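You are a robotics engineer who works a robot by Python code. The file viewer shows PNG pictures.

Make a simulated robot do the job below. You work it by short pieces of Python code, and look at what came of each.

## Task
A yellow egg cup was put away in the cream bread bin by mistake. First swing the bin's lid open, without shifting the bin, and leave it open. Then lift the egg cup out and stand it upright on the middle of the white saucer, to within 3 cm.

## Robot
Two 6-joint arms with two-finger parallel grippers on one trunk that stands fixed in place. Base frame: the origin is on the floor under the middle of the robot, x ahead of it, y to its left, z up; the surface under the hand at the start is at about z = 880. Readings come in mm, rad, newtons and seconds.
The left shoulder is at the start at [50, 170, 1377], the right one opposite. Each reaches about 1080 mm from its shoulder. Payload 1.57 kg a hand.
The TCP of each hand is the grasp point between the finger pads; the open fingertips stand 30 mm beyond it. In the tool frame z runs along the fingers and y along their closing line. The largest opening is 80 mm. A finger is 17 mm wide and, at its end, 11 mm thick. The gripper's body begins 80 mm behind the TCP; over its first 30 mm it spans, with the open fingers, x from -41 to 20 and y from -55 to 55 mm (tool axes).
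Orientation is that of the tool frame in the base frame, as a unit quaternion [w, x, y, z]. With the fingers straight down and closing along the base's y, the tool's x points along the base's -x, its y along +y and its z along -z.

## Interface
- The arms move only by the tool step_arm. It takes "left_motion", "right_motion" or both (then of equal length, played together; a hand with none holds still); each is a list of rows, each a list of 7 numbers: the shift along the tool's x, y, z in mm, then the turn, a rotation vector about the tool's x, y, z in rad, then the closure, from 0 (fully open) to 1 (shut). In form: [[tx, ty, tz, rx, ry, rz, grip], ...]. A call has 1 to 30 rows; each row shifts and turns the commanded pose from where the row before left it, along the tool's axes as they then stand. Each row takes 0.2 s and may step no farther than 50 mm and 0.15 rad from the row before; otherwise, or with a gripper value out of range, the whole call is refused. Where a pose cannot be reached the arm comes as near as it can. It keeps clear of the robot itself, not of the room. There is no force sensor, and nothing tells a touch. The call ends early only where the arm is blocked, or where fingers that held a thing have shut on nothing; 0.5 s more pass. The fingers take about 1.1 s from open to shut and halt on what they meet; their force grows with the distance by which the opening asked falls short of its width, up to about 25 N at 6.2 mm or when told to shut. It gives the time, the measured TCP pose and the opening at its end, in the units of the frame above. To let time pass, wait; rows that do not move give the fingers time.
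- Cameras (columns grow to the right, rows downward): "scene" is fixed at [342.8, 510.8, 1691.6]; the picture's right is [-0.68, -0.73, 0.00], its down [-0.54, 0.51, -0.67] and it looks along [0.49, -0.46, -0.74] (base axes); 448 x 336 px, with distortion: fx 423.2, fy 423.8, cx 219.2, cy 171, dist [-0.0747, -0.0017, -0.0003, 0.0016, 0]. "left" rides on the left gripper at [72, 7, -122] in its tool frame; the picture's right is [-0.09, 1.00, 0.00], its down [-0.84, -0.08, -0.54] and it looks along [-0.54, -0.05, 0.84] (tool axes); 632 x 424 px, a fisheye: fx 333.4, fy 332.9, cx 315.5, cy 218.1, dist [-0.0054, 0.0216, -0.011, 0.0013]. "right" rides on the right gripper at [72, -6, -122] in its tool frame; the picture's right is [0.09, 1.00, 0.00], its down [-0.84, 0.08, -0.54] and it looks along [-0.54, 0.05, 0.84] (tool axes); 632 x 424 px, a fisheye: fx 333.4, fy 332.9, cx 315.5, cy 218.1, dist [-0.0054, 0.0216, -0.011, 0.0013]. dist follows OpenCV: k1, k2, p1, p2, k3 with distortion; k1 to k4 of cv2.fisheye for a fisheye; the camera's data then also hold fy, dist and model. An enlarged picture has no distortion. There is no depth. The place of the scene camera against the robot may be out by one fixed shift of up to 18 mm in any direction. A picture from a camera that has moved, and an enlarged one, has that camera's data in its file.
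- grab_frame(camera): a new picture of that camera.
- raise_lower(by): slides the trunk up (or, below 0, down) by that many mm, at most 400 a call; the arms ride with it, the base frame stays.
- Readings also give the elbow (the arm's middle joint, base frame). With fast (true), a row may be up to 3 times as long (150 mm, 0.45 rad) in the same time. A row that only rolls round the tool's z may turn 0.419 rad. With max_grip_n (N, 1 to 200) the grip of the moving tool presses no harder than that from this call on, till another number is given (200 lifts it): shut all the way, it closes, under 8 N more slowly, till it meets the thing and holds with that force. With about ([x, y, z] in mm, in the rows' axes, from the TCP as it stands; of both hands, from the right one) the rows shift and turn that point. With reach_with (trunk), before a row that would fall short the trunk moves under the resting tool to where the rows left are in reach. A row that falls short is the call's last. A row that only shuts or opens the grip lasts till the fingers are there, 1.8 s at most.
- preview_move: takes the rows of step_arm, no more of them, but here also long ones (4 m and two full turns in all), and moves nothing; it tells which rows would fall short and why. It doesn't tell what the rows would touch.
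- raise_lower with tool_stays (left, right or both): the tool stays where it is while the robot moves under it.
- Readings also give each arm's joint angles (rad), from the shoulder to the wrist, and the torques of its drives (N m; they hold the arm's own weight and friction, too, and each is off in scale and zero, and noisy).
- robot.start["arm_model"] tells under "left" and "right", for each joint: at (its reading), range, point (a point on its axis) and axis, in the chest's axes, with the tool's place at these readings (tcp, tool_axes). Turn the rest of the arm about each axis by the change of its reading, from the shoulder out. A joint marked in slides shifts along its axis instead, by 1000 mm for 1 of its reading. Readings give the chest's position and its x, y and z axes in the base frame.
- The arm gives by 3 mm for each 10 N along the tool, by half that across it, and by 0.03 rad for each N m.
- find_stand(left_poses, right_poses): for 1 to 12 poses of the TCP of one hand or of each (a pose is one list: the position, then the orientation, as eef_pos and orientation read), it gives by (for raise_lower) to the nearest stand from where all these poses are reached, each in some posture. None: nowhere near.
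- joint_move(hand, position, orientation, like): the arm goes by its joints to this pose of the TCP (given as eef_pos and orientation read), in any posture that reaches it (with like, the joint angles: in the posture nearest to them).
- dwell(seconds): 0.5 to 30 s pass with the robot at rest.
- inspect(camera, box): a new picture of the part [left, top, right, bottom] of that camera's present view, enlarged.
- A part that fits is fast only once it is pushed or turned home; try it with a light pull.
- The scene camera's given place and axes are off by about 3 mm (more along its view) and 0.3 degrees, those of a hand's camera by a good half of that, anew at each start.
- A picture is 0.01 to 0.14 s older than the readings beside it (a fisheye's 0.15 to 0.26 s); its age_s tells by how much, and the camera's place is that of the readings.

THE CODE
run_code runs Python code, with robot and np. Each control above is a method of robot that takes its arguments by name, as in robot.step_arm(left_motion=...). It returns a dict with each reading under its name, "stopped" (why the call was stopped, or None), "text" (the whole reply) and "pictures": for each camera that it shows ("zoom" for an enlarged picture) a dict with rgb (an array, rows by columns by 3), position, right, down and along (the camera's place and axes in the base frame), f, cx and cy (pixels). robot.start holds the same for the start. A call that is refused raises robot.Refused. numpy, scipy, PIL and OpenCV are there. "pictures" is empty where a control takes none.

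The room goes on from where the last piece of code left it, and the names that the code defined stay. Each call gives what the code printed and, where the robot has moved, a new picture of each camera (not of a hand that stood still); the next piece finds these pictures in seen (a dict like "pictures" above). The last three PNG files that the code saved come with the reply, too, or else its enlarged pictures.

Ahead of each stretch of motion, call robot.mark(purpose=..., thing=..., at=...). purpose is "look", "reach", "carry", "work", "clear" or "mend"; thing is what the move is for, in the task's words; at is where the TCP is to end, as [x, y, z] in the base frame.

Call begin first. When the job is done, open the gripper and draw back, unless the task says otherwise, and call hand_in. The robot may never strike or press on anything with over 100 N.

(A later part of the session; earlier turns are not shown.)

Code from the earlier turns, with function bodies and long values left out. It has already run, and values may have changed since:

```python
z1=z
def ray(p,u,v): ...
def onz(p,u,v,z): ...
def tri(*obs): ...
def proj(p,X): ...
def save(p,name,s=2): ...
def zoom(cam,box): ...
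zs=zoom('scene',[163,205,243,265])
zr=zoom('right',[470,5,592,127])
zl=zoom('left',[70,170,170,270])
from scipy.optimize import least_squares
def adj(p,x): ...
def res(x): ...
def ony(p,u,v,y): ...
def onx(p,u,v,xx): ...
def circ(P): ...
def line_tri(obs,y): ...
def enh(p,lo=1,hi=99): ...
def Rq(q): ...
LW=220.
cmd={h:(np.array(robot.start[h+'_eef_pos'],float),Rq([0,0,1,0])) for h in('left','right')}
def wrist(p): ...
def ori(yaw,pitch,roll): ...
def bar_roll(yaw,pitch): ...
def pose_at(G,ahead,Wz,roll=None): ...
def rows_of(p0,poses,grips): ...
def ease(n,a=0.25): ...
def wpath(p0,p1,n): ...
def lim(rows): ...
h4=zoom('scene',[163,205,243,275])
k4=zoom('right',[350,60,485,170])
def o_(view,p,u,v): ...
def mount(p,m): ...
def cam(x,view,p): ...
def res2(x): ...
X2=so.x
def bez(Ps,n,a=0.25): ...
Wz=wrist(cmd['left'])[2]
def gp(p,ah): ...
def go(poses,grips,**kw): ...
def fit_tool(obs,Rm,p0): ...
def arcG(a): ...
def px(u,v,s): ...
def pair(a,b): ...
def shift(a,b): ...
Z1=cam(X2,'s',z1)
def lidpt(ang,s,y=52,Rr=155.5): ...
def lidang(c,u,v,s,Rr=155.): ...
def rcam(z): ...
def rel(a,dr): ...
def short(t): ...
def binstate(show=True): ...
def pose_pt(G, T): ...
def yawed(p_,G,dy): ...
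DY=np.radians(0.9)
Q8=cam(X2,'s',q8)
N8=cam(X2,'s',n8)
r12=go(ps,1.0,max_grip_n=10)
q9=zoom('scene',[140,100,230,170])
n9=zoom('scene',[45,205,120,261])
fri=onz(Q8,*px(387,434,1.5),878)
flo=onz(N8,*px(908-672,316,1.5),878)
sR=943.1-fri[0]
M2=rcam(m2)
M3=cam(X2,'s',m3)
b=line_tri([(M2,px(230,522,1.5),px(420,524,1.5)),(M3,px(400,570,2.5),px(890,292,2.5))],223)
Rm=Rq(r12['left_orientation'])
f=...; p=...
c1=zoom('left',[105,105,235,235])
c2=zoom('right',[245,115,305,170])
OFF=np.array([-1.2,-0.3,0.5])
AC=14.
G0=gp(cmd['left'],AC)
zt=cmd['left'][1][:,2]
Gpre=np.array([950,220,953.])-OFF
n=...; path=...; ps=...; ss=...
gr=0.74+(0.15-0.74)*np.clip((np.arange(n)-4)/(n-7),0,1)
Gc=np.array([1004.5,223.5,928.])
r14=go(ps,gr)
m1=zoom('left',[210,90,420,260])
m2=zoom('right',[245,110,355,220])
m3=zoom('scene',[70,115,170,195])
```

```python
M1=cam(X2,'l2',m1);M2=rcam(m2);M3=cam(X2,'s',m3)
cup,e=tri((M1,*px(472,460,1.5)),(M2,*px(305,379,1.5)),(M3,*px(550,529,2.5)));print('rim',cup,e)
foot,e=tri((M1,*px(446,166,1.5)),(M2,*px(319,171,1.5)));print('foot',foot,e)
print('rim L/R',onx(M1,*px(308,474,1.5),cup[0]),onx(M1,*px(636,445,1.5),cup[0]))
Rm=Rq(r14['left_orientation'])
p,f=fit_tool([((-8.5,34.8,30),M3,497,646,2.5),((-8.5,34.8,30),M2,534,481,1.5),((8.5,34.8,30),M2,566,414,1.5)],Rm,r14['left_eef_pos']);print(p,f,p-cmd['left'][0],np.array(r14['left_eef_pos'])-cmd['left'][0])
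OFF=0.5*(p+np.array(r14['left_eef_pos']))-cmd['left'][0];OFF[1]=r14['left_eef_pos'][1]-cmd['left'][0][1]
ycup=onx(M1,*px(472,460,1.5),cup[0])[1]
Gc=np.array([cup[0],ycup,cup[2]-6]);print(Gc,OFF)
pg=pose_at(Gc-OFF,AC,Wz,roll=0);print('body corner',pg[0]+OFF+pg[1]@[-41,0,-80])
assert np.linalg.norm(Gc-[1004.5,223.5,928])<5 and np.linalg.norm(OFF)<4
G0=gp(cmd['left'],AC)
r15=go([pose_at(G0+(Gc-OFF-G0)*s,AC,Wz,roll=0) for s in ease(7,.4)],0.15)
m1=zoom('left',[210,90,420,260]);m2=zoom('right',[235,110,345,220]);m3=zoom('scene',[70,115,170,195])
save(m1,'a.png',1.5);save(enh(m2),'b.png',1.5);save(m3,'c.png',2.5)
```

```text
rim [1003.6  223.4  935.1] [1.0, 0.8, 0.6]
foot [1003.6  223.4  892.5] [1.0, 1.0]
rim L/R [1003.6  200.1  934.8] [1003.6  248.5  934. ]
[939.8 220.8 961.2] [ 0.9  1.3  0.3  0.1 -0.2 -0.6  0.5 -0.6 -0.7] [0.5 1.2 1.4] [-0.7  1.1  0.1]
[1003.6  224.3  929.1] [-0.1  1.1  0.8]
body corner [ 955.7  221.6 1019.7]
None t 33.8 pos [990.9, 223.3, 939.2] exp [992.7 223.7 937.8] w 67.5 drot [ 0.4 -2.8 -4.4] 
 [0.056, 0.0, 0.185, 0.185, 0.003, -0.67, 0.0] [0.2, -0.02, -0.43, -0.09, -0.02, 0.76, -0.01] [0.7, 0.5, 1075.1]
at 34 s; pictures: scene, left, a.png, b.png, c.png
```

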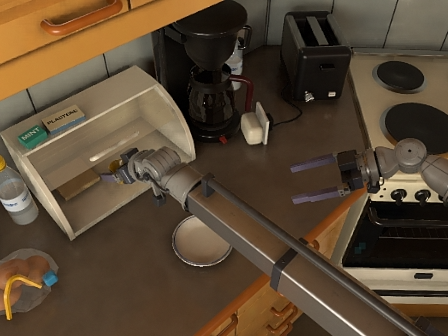

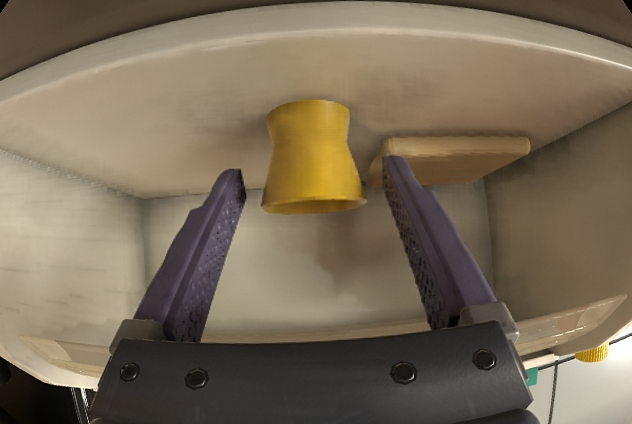

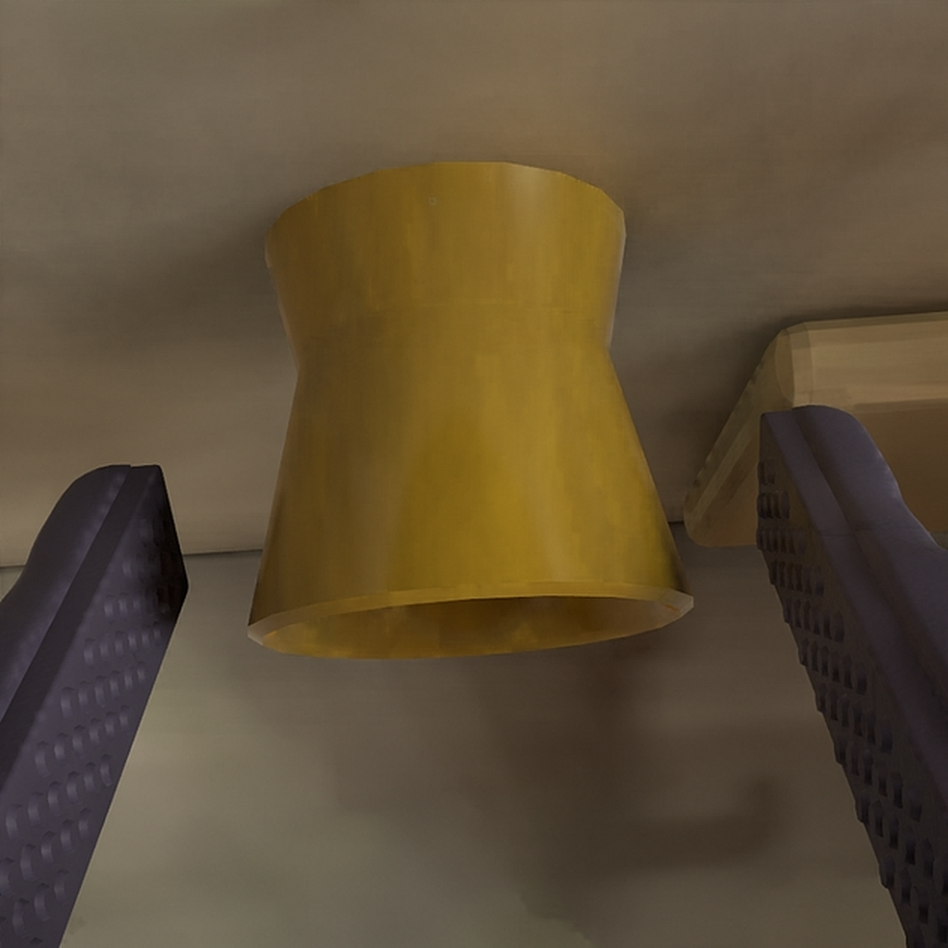

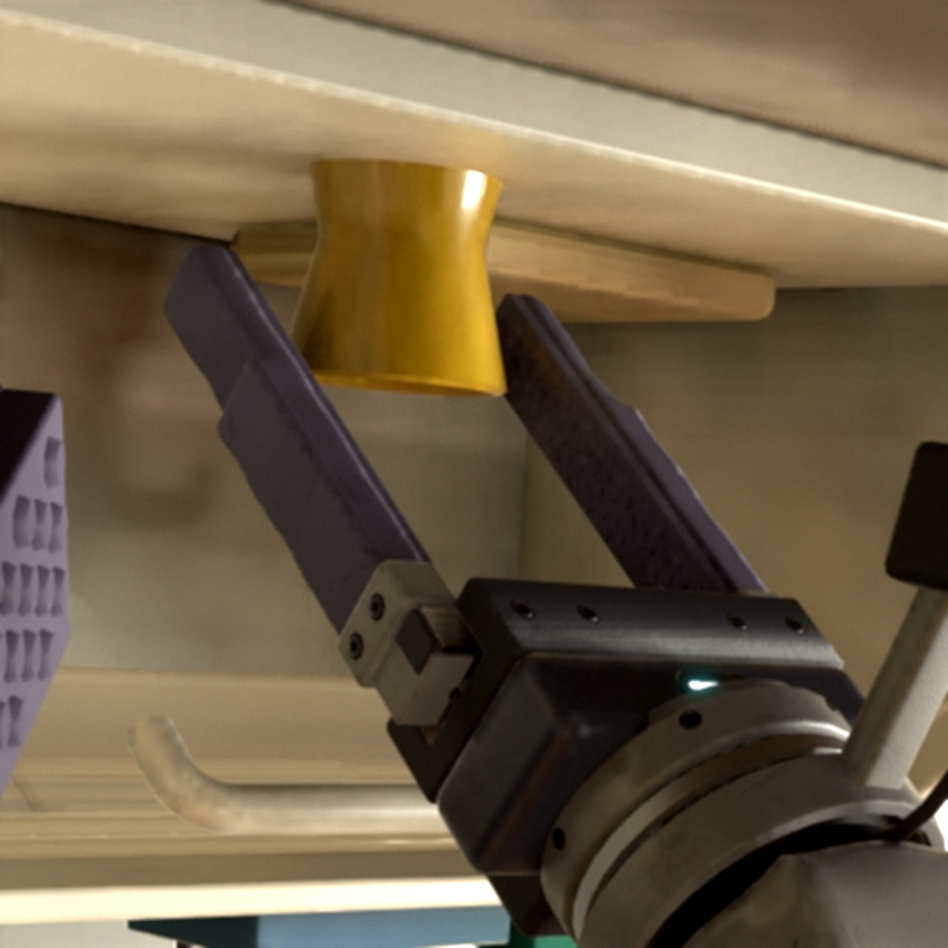

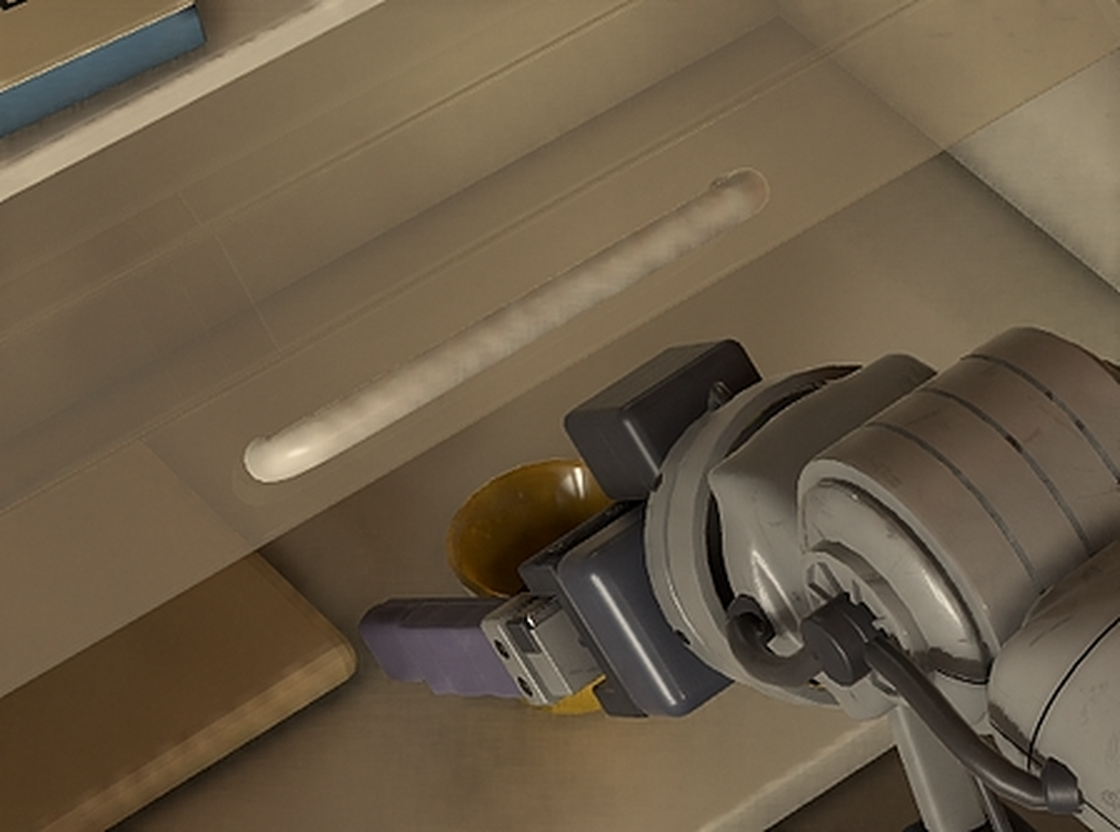

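```python
FL=[('l0',zl,1.5,[(337,420),(385,535),(480,595),(600,617)]),('s',zs,2,[(460,240),(560,268),(630,350),(645,420),(340,272)]),('r0',zr,1.5,[(222,620),(240,690),(310,722),(245,540),(300,470)]),('r2',k4,1.5,[(300,519),(420,524),(540,520)])]
def ff(v):
    return [(np.linalg.norm(onz(cam(X2,vw,p_),*px(u,w,s),v[0])[:2]-X2[59:61])-v[1])/(3 if vw=='r2' else 1) for vw,p_,s,uv in FL for u,w in uv]
sf=least_squares(ff,[883,40]);print('saucer floor',sf.x,sf.fun)
r16=go([cmd['left']],1.0,max_grip_n=8)
assert 40<r16['left_width']<52
Gs=np.array([729.5,193,Gc[2]]);pe=pose_at(Gs-OFF,AC,Wz,roll=0)
robot.mark(purpose='carry',thing="yellow egg cup",at=[float(a) for a in pe[0]+OFF+[0,0,-7]])
r17=robot.raise_lower(by=22);print(r17['text'])
cmd['left']=(cmd['left'][0]+[0,0,22.],cmd['left'][1]);Wz+=22
m1=zoom('left',[210,90,420,260]);m2=zoom('right',[235,110,345,220])
save(m1,'a.png',1.5);save(enh(m2),'b.png',1.5)
```

```text
saucer floor [884.9  38.6] [-0.3  2.1  1.1  0.7 -0.5 -0.3 -0.3  1.3 -0.6 -1.5 -2.2 -0.9  0.4  1.9
 -0.1 -1.4 -0.4]
None t 35.9 pos [991.2, 222.9, 938.9] exp [992.7 223.7 937.8] w 47.4 drot [ 0.3 -1.  -4.4] 
 [0.056, 0.0, 0.185, 0.185, 0.003, -0.672, 0.002] [0.19, -0.03, 0.21, 0.55, 0.03, 0.56, -0.04] [0.5, 0.5, 1075.1]
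t: 36.7
left_eef_pos: [991.5, 222.7, 961.5]
left_orientation: [0.433, -0.027, 0.901, 0.011]
left_width: 47.4
left_joint angles: [0.056, 0.0, 0.185, 0.185, 0.003, -0.674, 0.0]
left_joint torques: [-0.25, -0.01, 0.0, 0.33, -0.02, 0.72, -0.01]
left_elbow: [719.8, 207.1, 1097.6]
right_eef_pos: [645.5, -35.1, 1004.1]
right_orientation: [0.499, -0.308, 0.786, 0.198]
right_width: 80.2
right_joint angles: [0.002, 0.0, 0.002, 0.047, 0.97, -0.848, -1.141]
right_joint torques: [0.51, -0.02, -0.14, -0.17, 0.8, 0.4, -0.05]
right_elbow: [398.8, -173.4, 1099.5]
trunk travel left (down, up): [-603.0, 367.0]
chest position: [1.0, 1.5, 1098.1]
chest axes: [[1.0, 0.0, -0.0005], [0.0, 1.0, -0.0001], [0.0005, 0.0001, 1.0]]
at 37 s; pictures: scene, right, left, a.png, b.png
```

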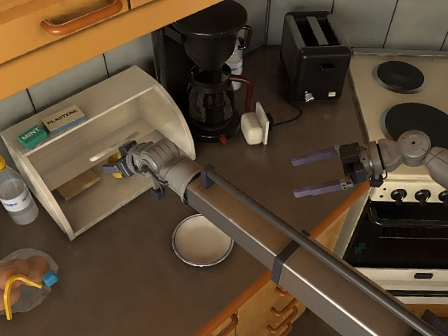

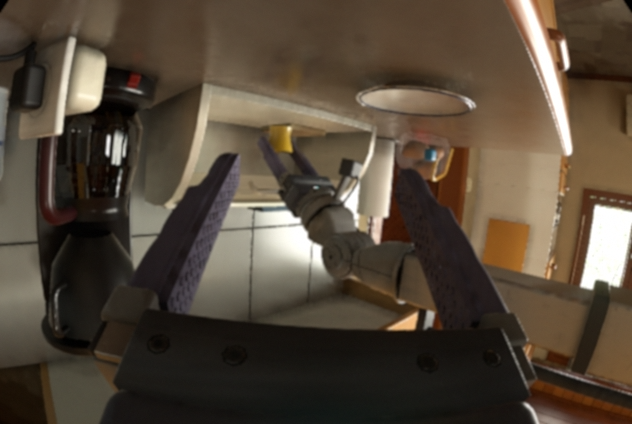

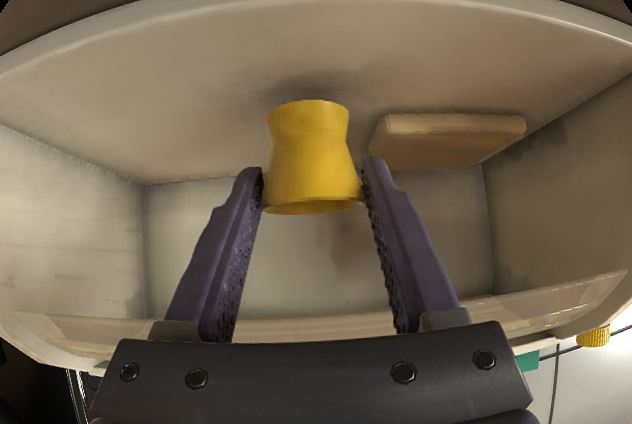

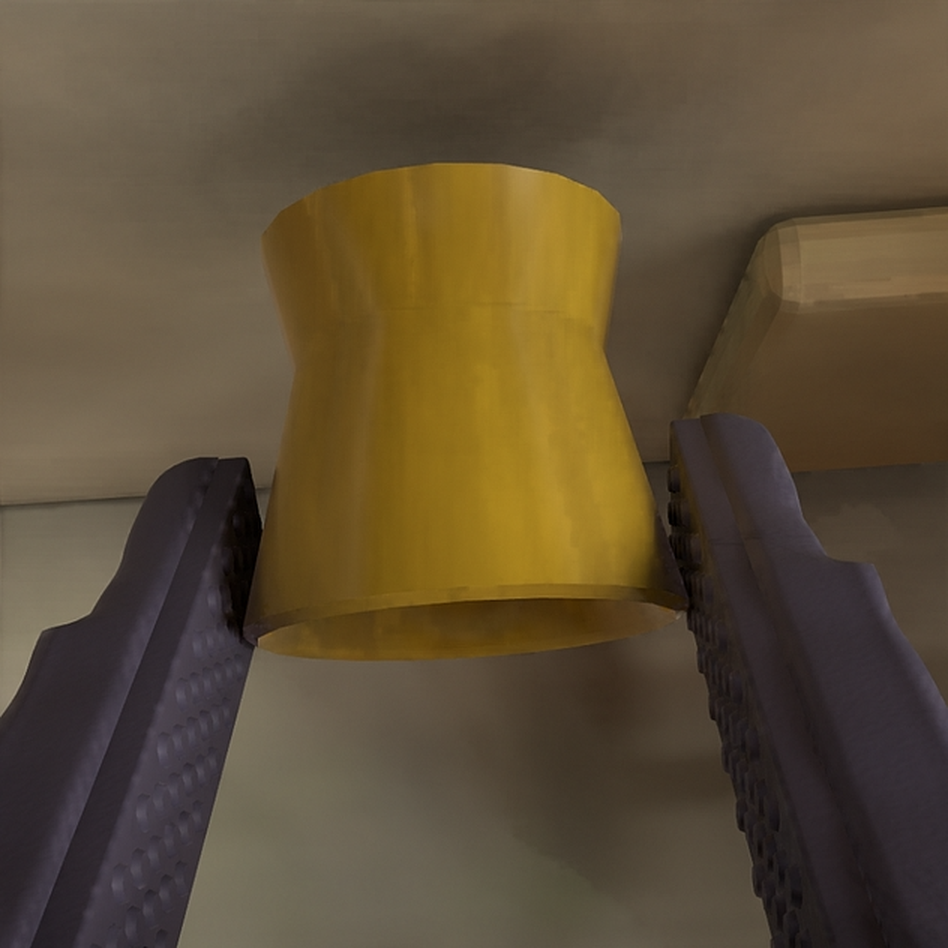

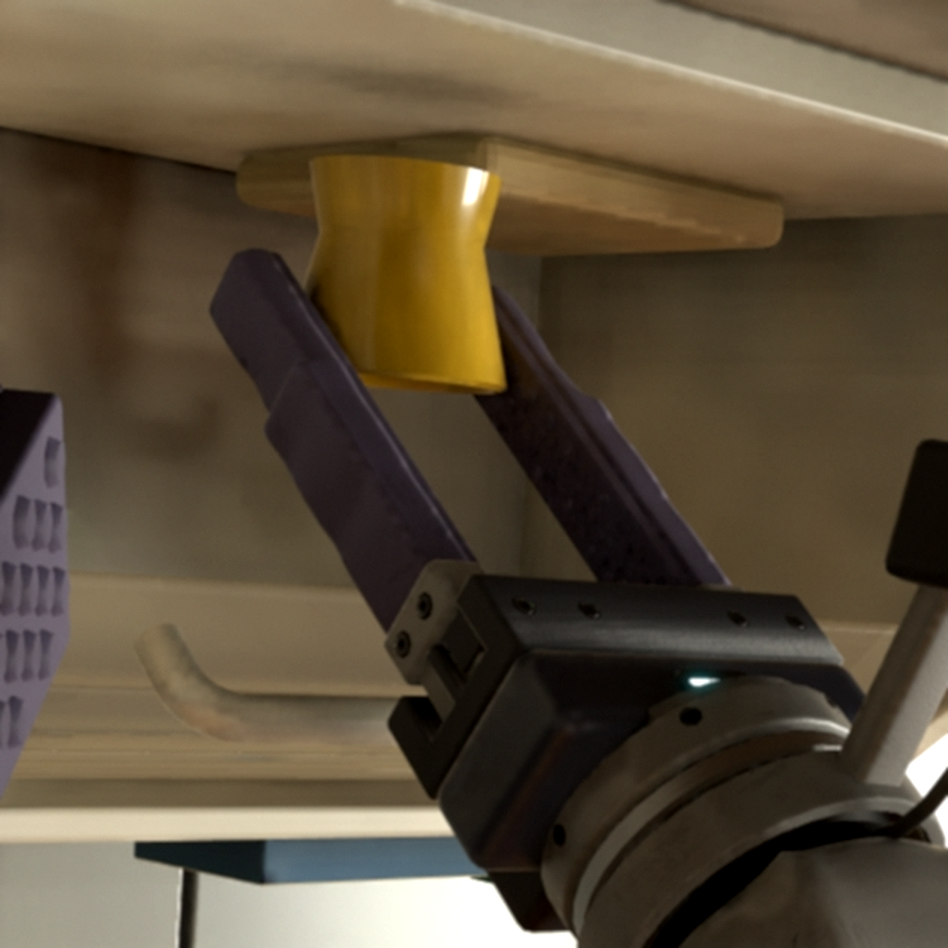

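```python
G0=gp(cmd['left'],AC);G1_=np.r_[np.array([729.5,193])-OFF[:2],G0[2]]
r18=go([pose_at(G0+(G1_-G0)*s,AC,Wz,roll=0) for s in ease(14,.4)],1.0)
m1=zoom('left',[170,20,460,260]);m2=zoom('right',[350,70,490,190]);m3=zoom('scene',[160,195,260,275])
save(m1,'a.png',1.5);save(enh(m2),'b.png',1.5);save(m3,'c.png',2.5)
```

```text
None t 40.2 pos [718.5, 191.4, 960.5] exp [718.6 192.6 959.8] w 47.4 drot [-1.4  1.5  1.8] 
 [0.031, 0.0, 0.049, 0.049, -0.002, -0.674, 0.0] [-0.18, -0.03, 0.1, 0.41, -0.02, 0.81, -0.02] [0.7, 0.6, 1098.2]
at 40 s; pictures: scene, left, a.png, b.png, c.png
```

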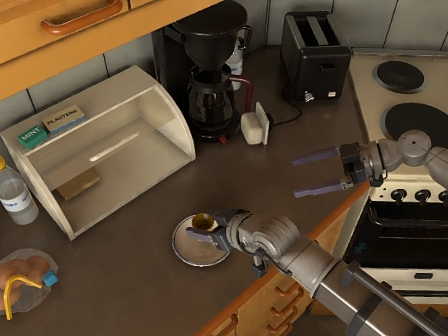

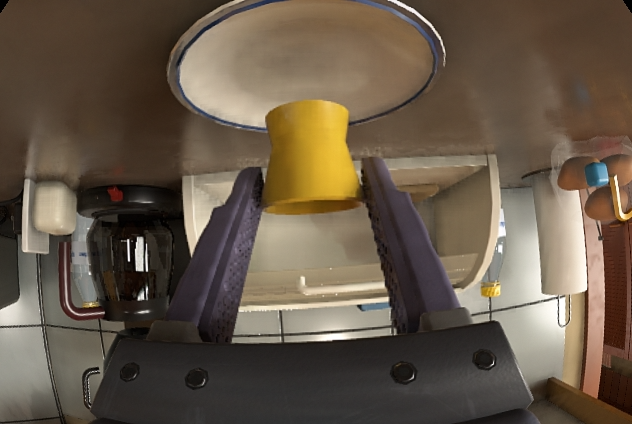

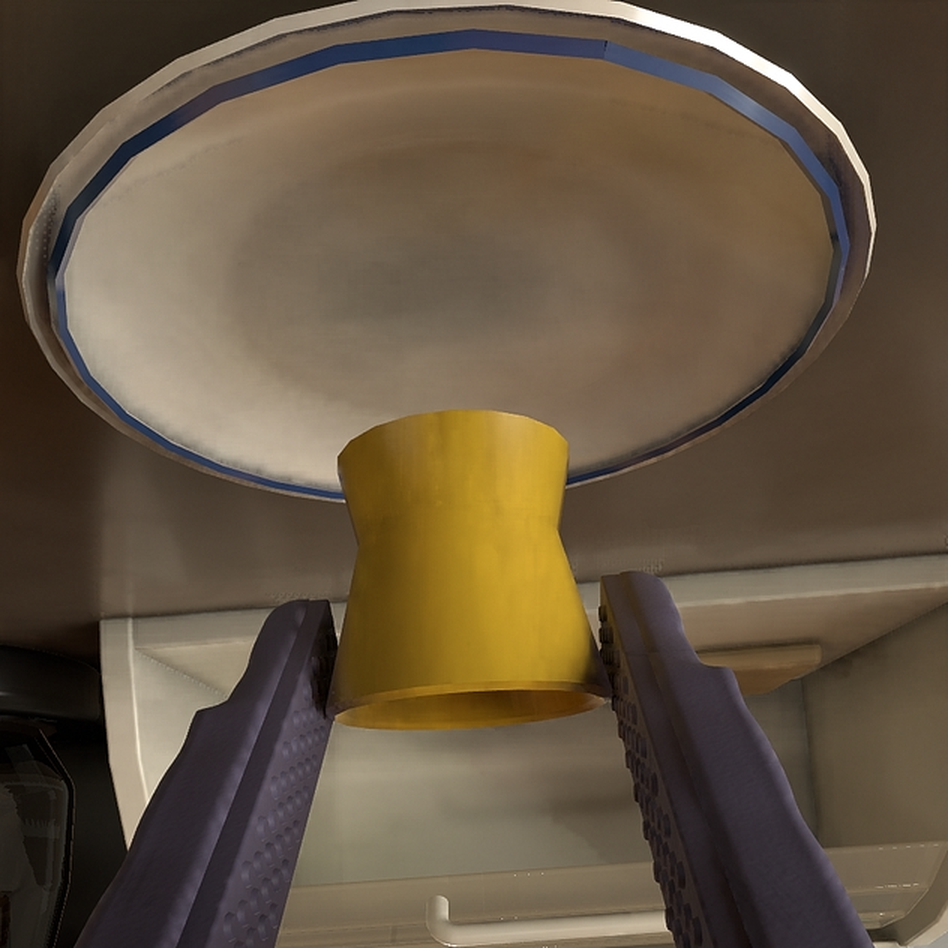

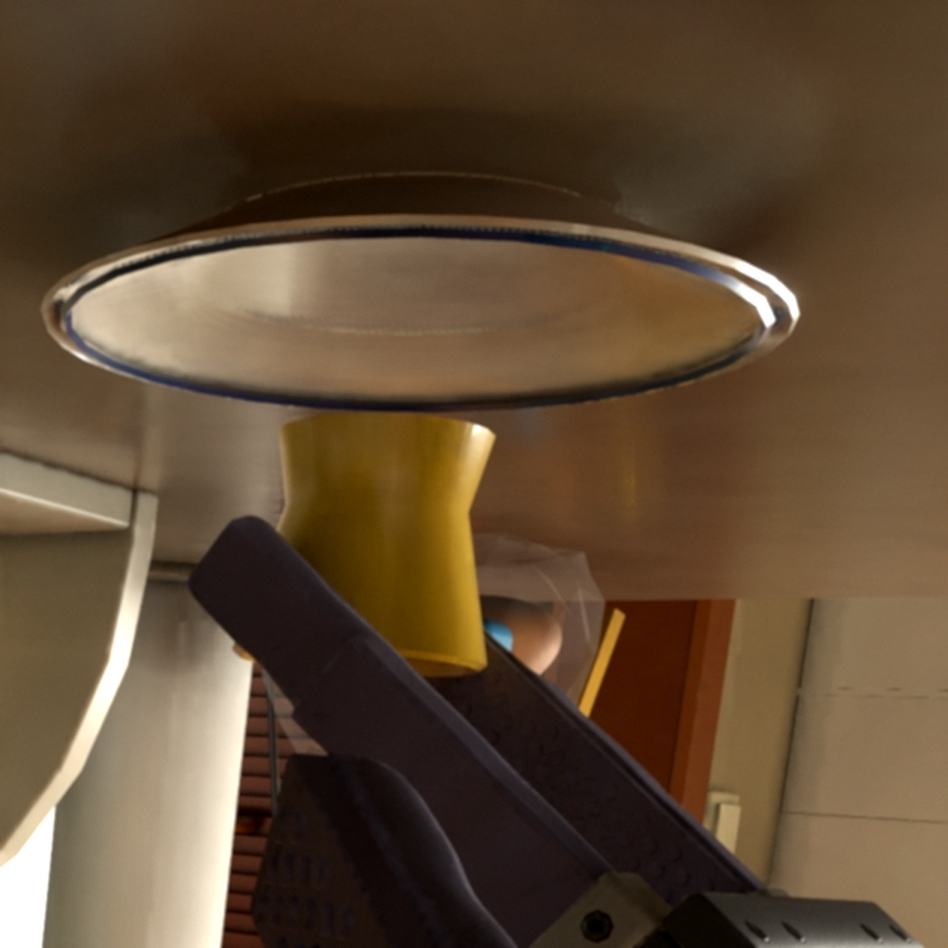

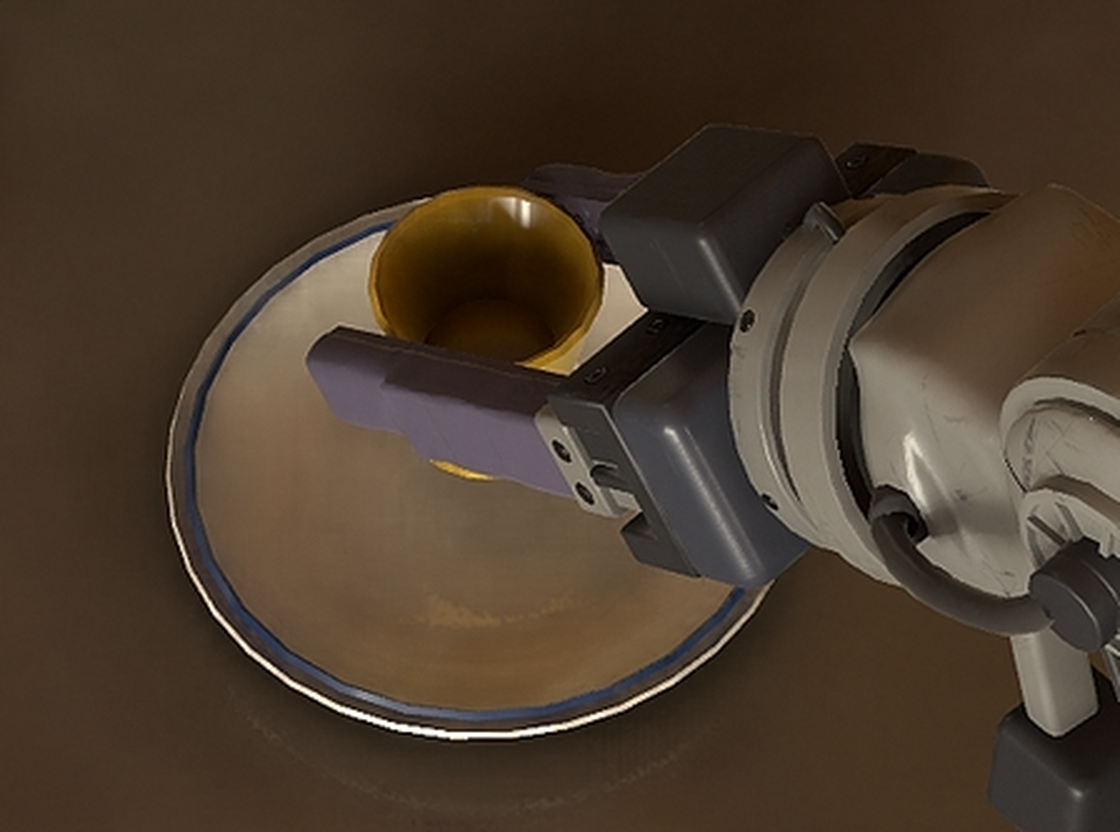

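```python
M1=cam(X2,'l2',m1);M2=rcam(m2);M2['position']=M2['position']+[0,0,23.];M3=cam(X2,'s',m3)
foot,e=tri((M1,*px(452,450,1.5)),(M2,*px(387,432,1.5)));print('foot',foot,e)
print('rim',tri((M1,*px(469,707,1.5)),(M2,*px(360,658,1.5)),(M3,*px(486,283,2.5))))
RG=[(M1,1.5,[(474,39),(605,50),(790,135),(842,245),(765,388),(640,458),(260,482),(130,420),(56,280),(130,150),(330,56)]),(M2,1.5,[(68,318),(200,246),(420,231),(640,252),(770,322),(650,383),(420,406),(200,386)]),(M3,2.5,[(385,226),(255,305),(190,470),(235,610),(440,714),(620,688),(738,597)])]
def fr_(v): return [(np.linalg.norm(onz(c,*px(u,w,s),v[2])[:2]-v[:2])-v[3])/(2 if c is M2 else 1) for c,s,uv in RG for u,w in uv]
sr=least_squares(fr_,[729,193,895,63]);print('ring',sr.x,abs(sr.fun).max())
FG=[(M1,1.5,[(225,290),(300,180),(450,142),(280,375)]),(M2,1.5,[(240,314),(420,332),(560,322)]),(M3,2.5,[(290,480),(450,622)])]
def f2(v): return [(np.linalg.norm(onz(c,*px(u,w,s),v[0])[:2]-sr.x[:2])-v[1]) for c,s,uv in FG for u,w in uv]
s2=least_squares(f2,[884,39]);print('floor',s2.x,s2.fun)
```

```text
foot [729.9 191.8 913.9] [1.3, 1.3]
rim (array([729.5, 191.5, 957.7]), [0.4, 0.8, 1.0])
ring [729.2 193.3 896.5  63.6] 1.296512195829262
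floor [887.2  39.1] [-0.7 -0.  -0.5 -0.9  2.1 -2.3  1.1  3.3 -1.9]
at 40 s; pictures: none, as the robot has not moved
```

```python
pre=zoom('left',[250,85,380,225])
r19=robot.raise_lower(by=-28.5);print(r19['left_eef_pos'],r19['left_joint torques'],r19['chest position'],r19['left_joint angles'])
cmd['left']=(cmd['left'][0]+[0,0,-28.5],cmd['left'][1]);Wz-=28.5
post=zoom('left',[250,85,380,225]);m2=zoom('right',[375,95,455,165])
save(pair(pre,post),'a.png',1);save(enh(m2),'b.png',1.5)
```

```text
[719.1, 190.2, 931.7] [-0.38, 0.0, -0.11, 0.27, -0.02, 0.73, 0.0] [0.2, -0.5, 1069.9] [0.031, 0.0, 0.049, 0.049, -0.002, -0.674, 0.0]
at 41 s; pictures: scene, right, left, a.png, b.png
```

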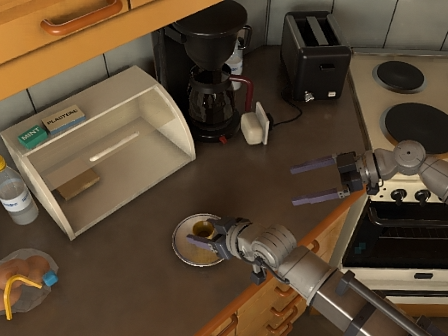

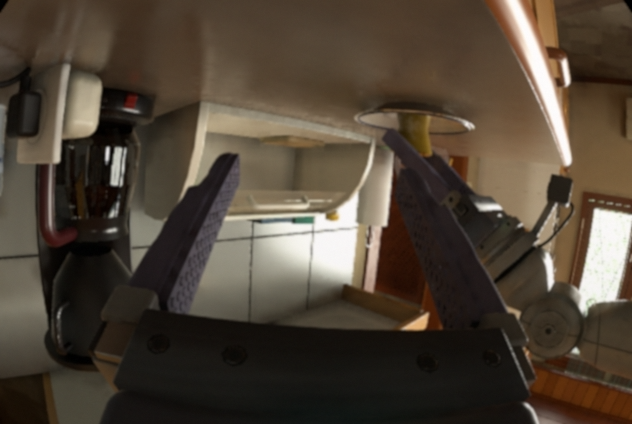

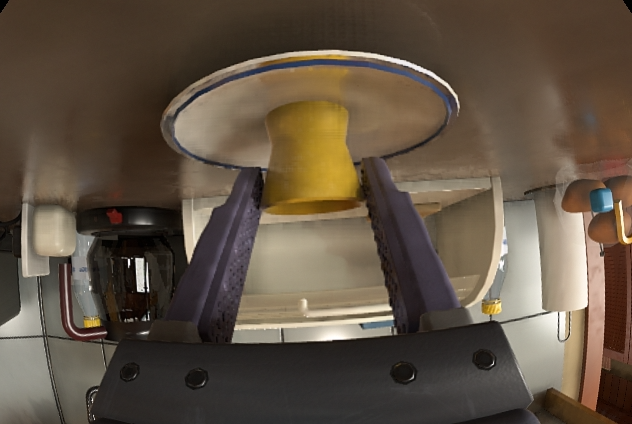

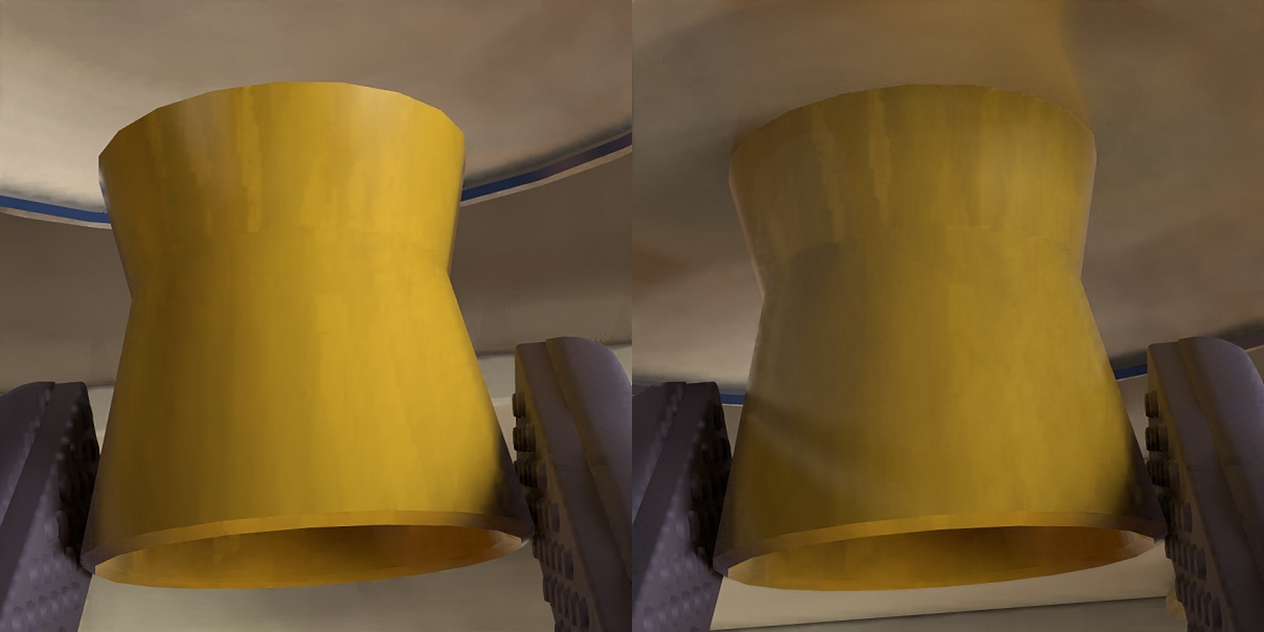

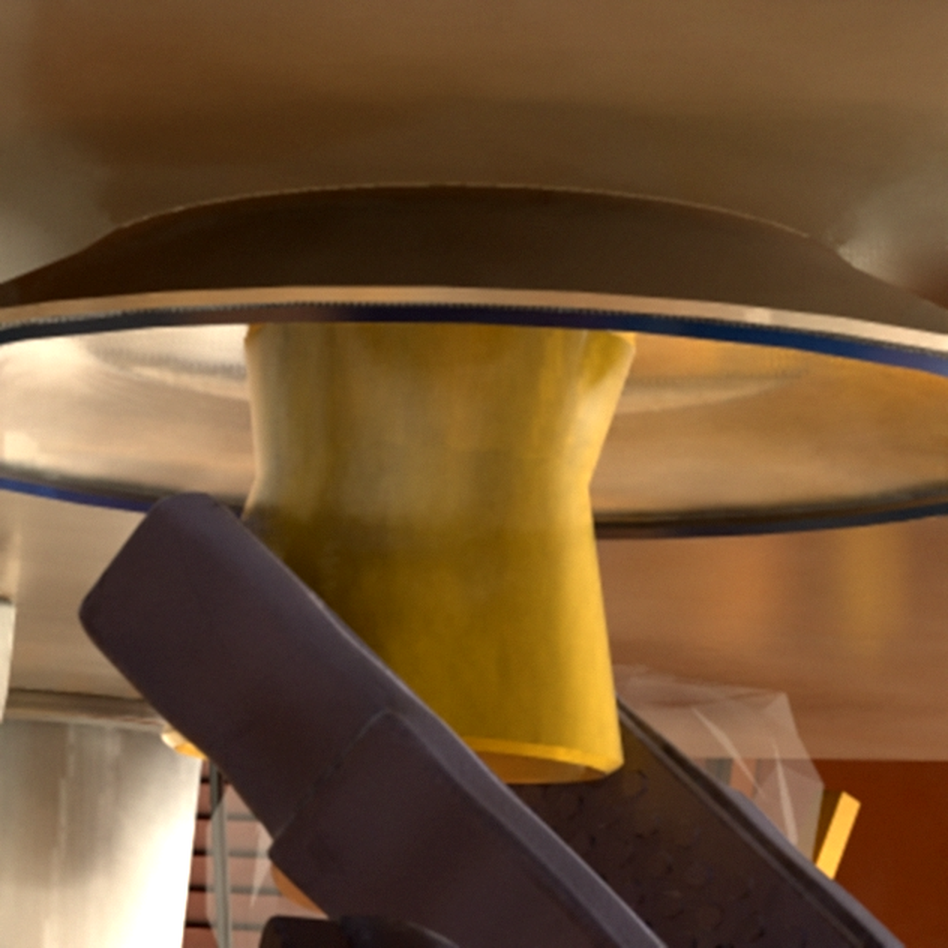

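```python
robot.mark(purpose='clear',thing="yellow egg cup",at=[float(a) for a in cmd['left'][0]+OFF+[0,0,130]])
r20=go([cmd['left']],0.0)
assert r20['left_width']>70
r21=robot.raise_lower(by=130);print(r21['left_eef_pos'],r21['stopped'])
cmd['left']=(cmd['left'][0]+[0,0,130.],cmd['left'][1]);Wz+=130
f1=zoom('scene',[0,50,220,250]);f2_=zoom('scene',[163,205,243,275]);f3=zoom('right',[350,0,490,110])
save(pair(z1,f1),'a.png',1.6);save(pair(h4,f2_),'b.png',1.5);save(f3,'c.png',1.5)
```

```text
None t 42.1 pos [718.4, 190.6, 931.9] exp [718.6 192.6 931.3] w 80.2 drot [1.3 4.2 2.8] 
 [0.033, 0.0, 0.049, 0.049, 0.002, -0.677, -0.003] [-0.12, -0.02, 0.0, 0.2, -0.02, 0.74, -0.01] [0.1, -0.5, 1069.9]
[718.6, 192.1, 1061.3] None
at 44 s; pictures: scene, right, left, a.png, b.png, c.png
```

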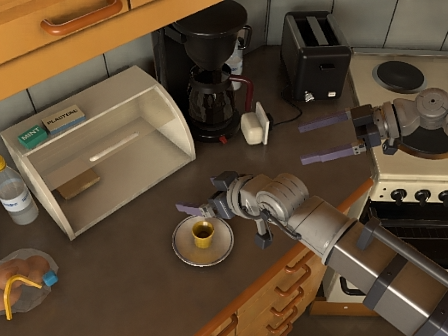

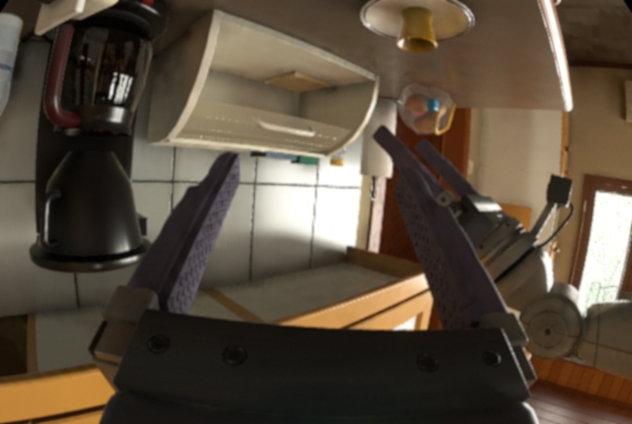

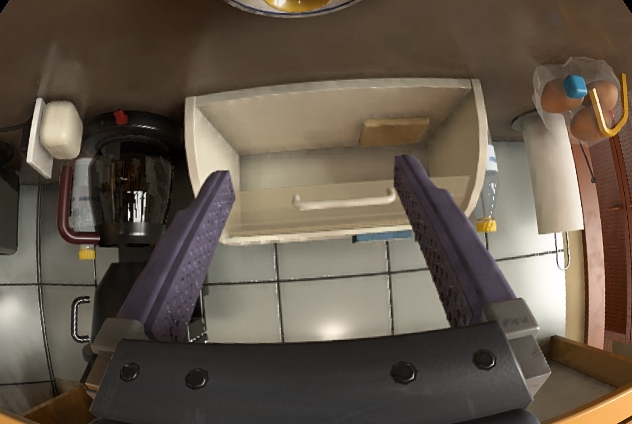

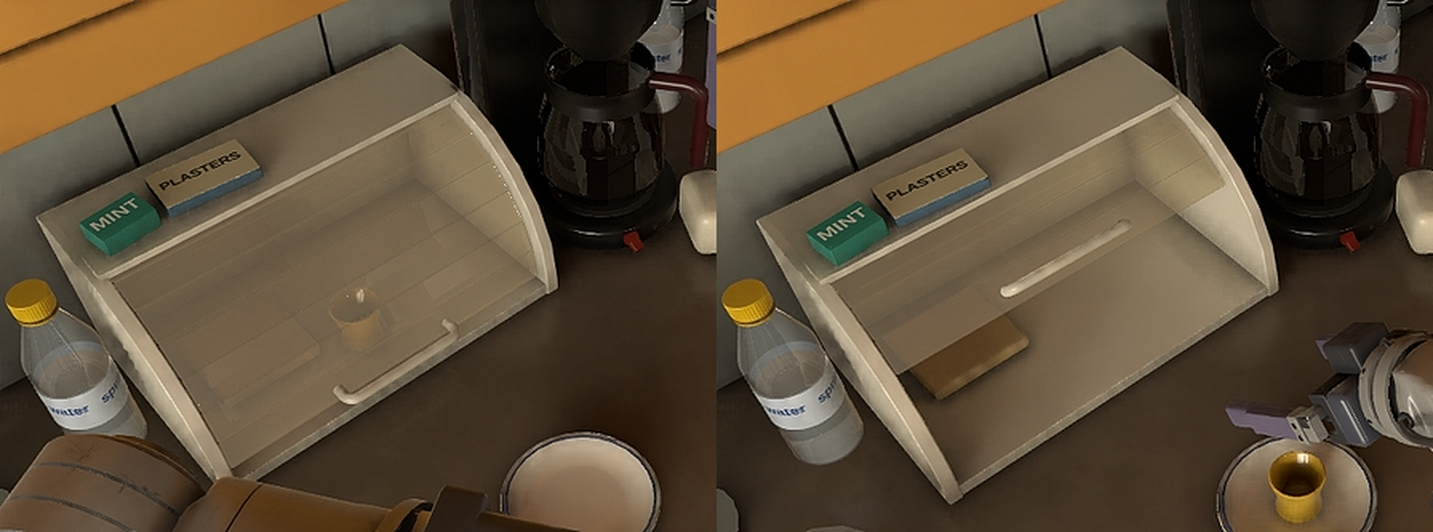

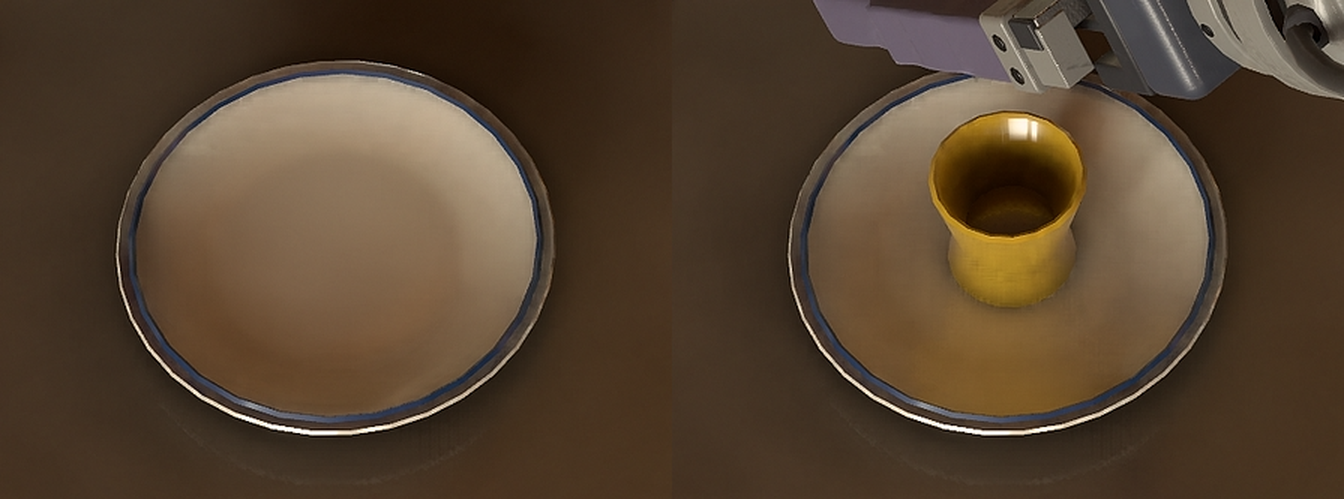

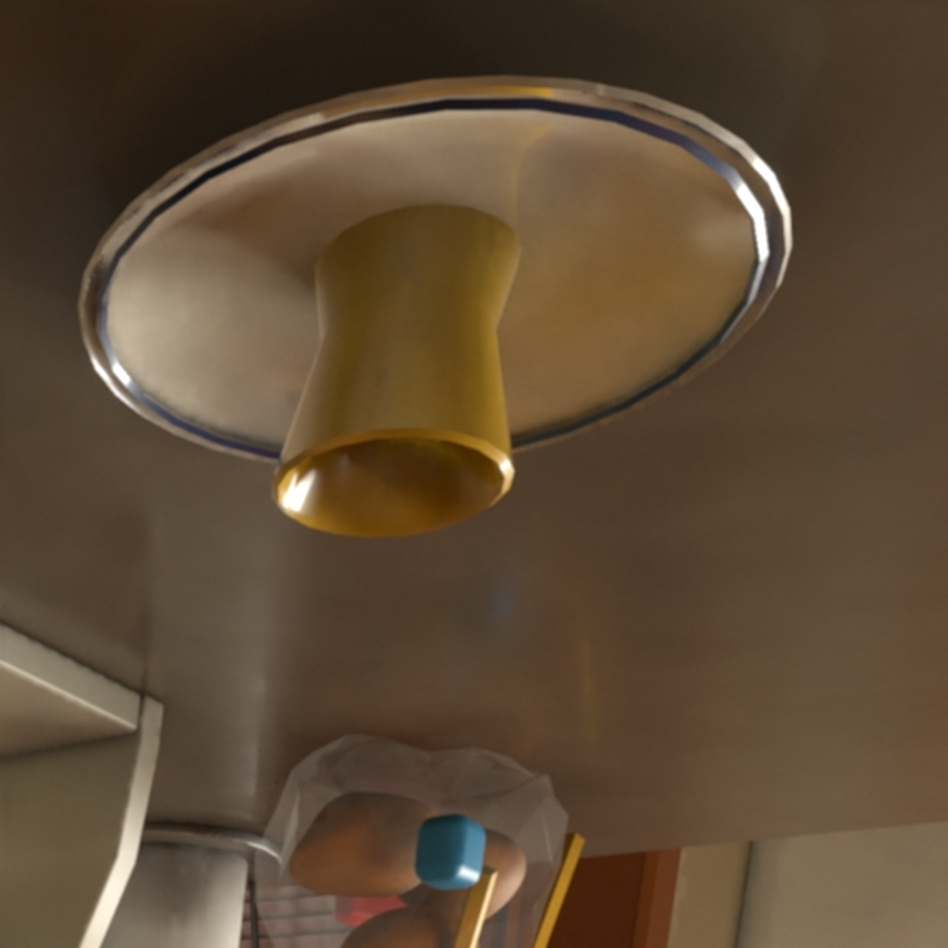

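```python
F2=cam(X2,'s',f2_);c,e=tri((F2,*px(1008-672,174,1.5)),(cam(X2,'r2',f3),*px(394,482,1.5)));print('cup rim',c,e,'off centre',np.linalg.norm(c[:2]-sr.x[:2]))
F1=cam(X2,'s',f1)
for nme,a,b_,z in [('mint',(102,244),(114,254),1073),('plast',(260,168),(273,177),1068),('bread',(320,349),(312,341),902)]:
    print(nme,onz(F1,*px(*b_,1.6),z)-onz(Z1,*px(*a,1.6),z))
qa=zoom('scene',[140,100,230,170]);na=zoom('scene',[45,205,120,261])
save(np.vstack([pair(q9,qa),pair(n9,na)]),'a.png',1.3)
```

```text
cup rim [729.7 191.4 927.7] [0.5, 0.5] off centre 2.022590056802378
mint [-17.2  -1.9   0. ]
plast [-18.   -2.1   0. ]
bread [13.6  0.1  0. ]
at 44 s; pictures: a.png
```

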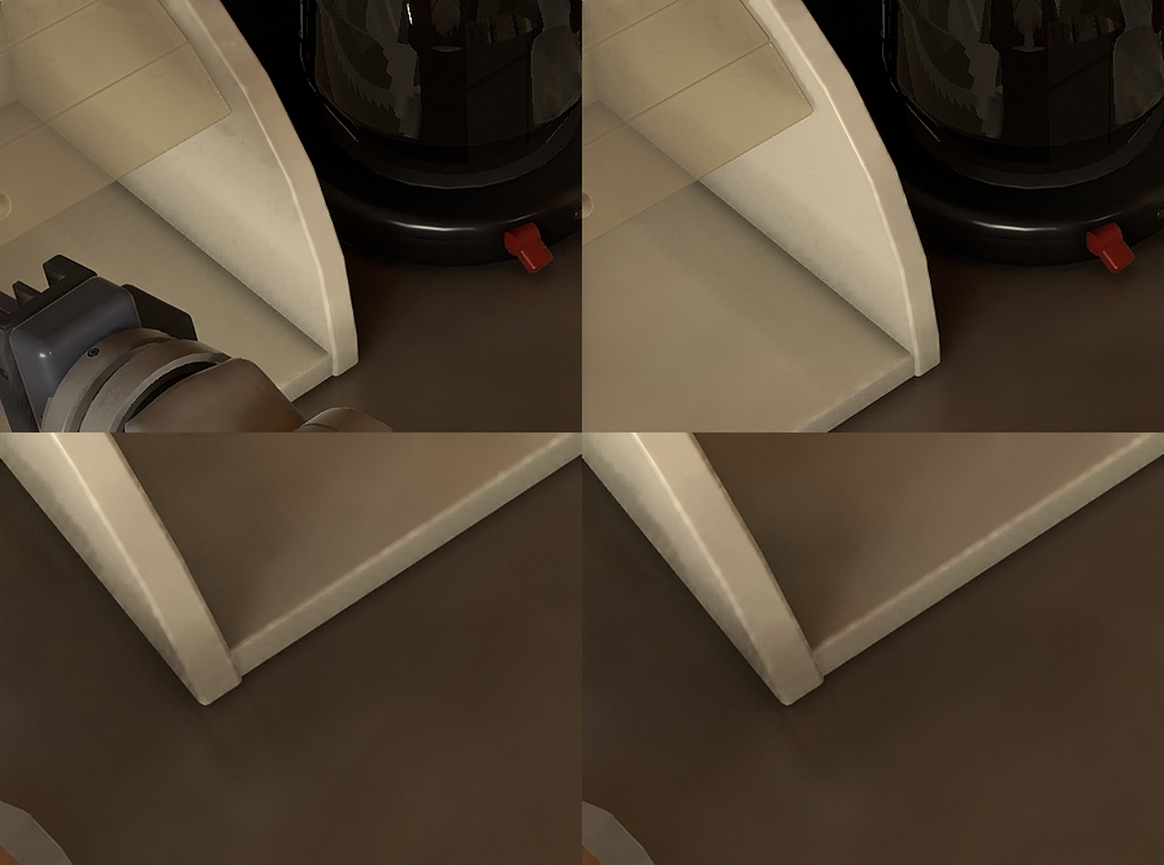

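Request:
hand_in()

```text
Handed in.
```

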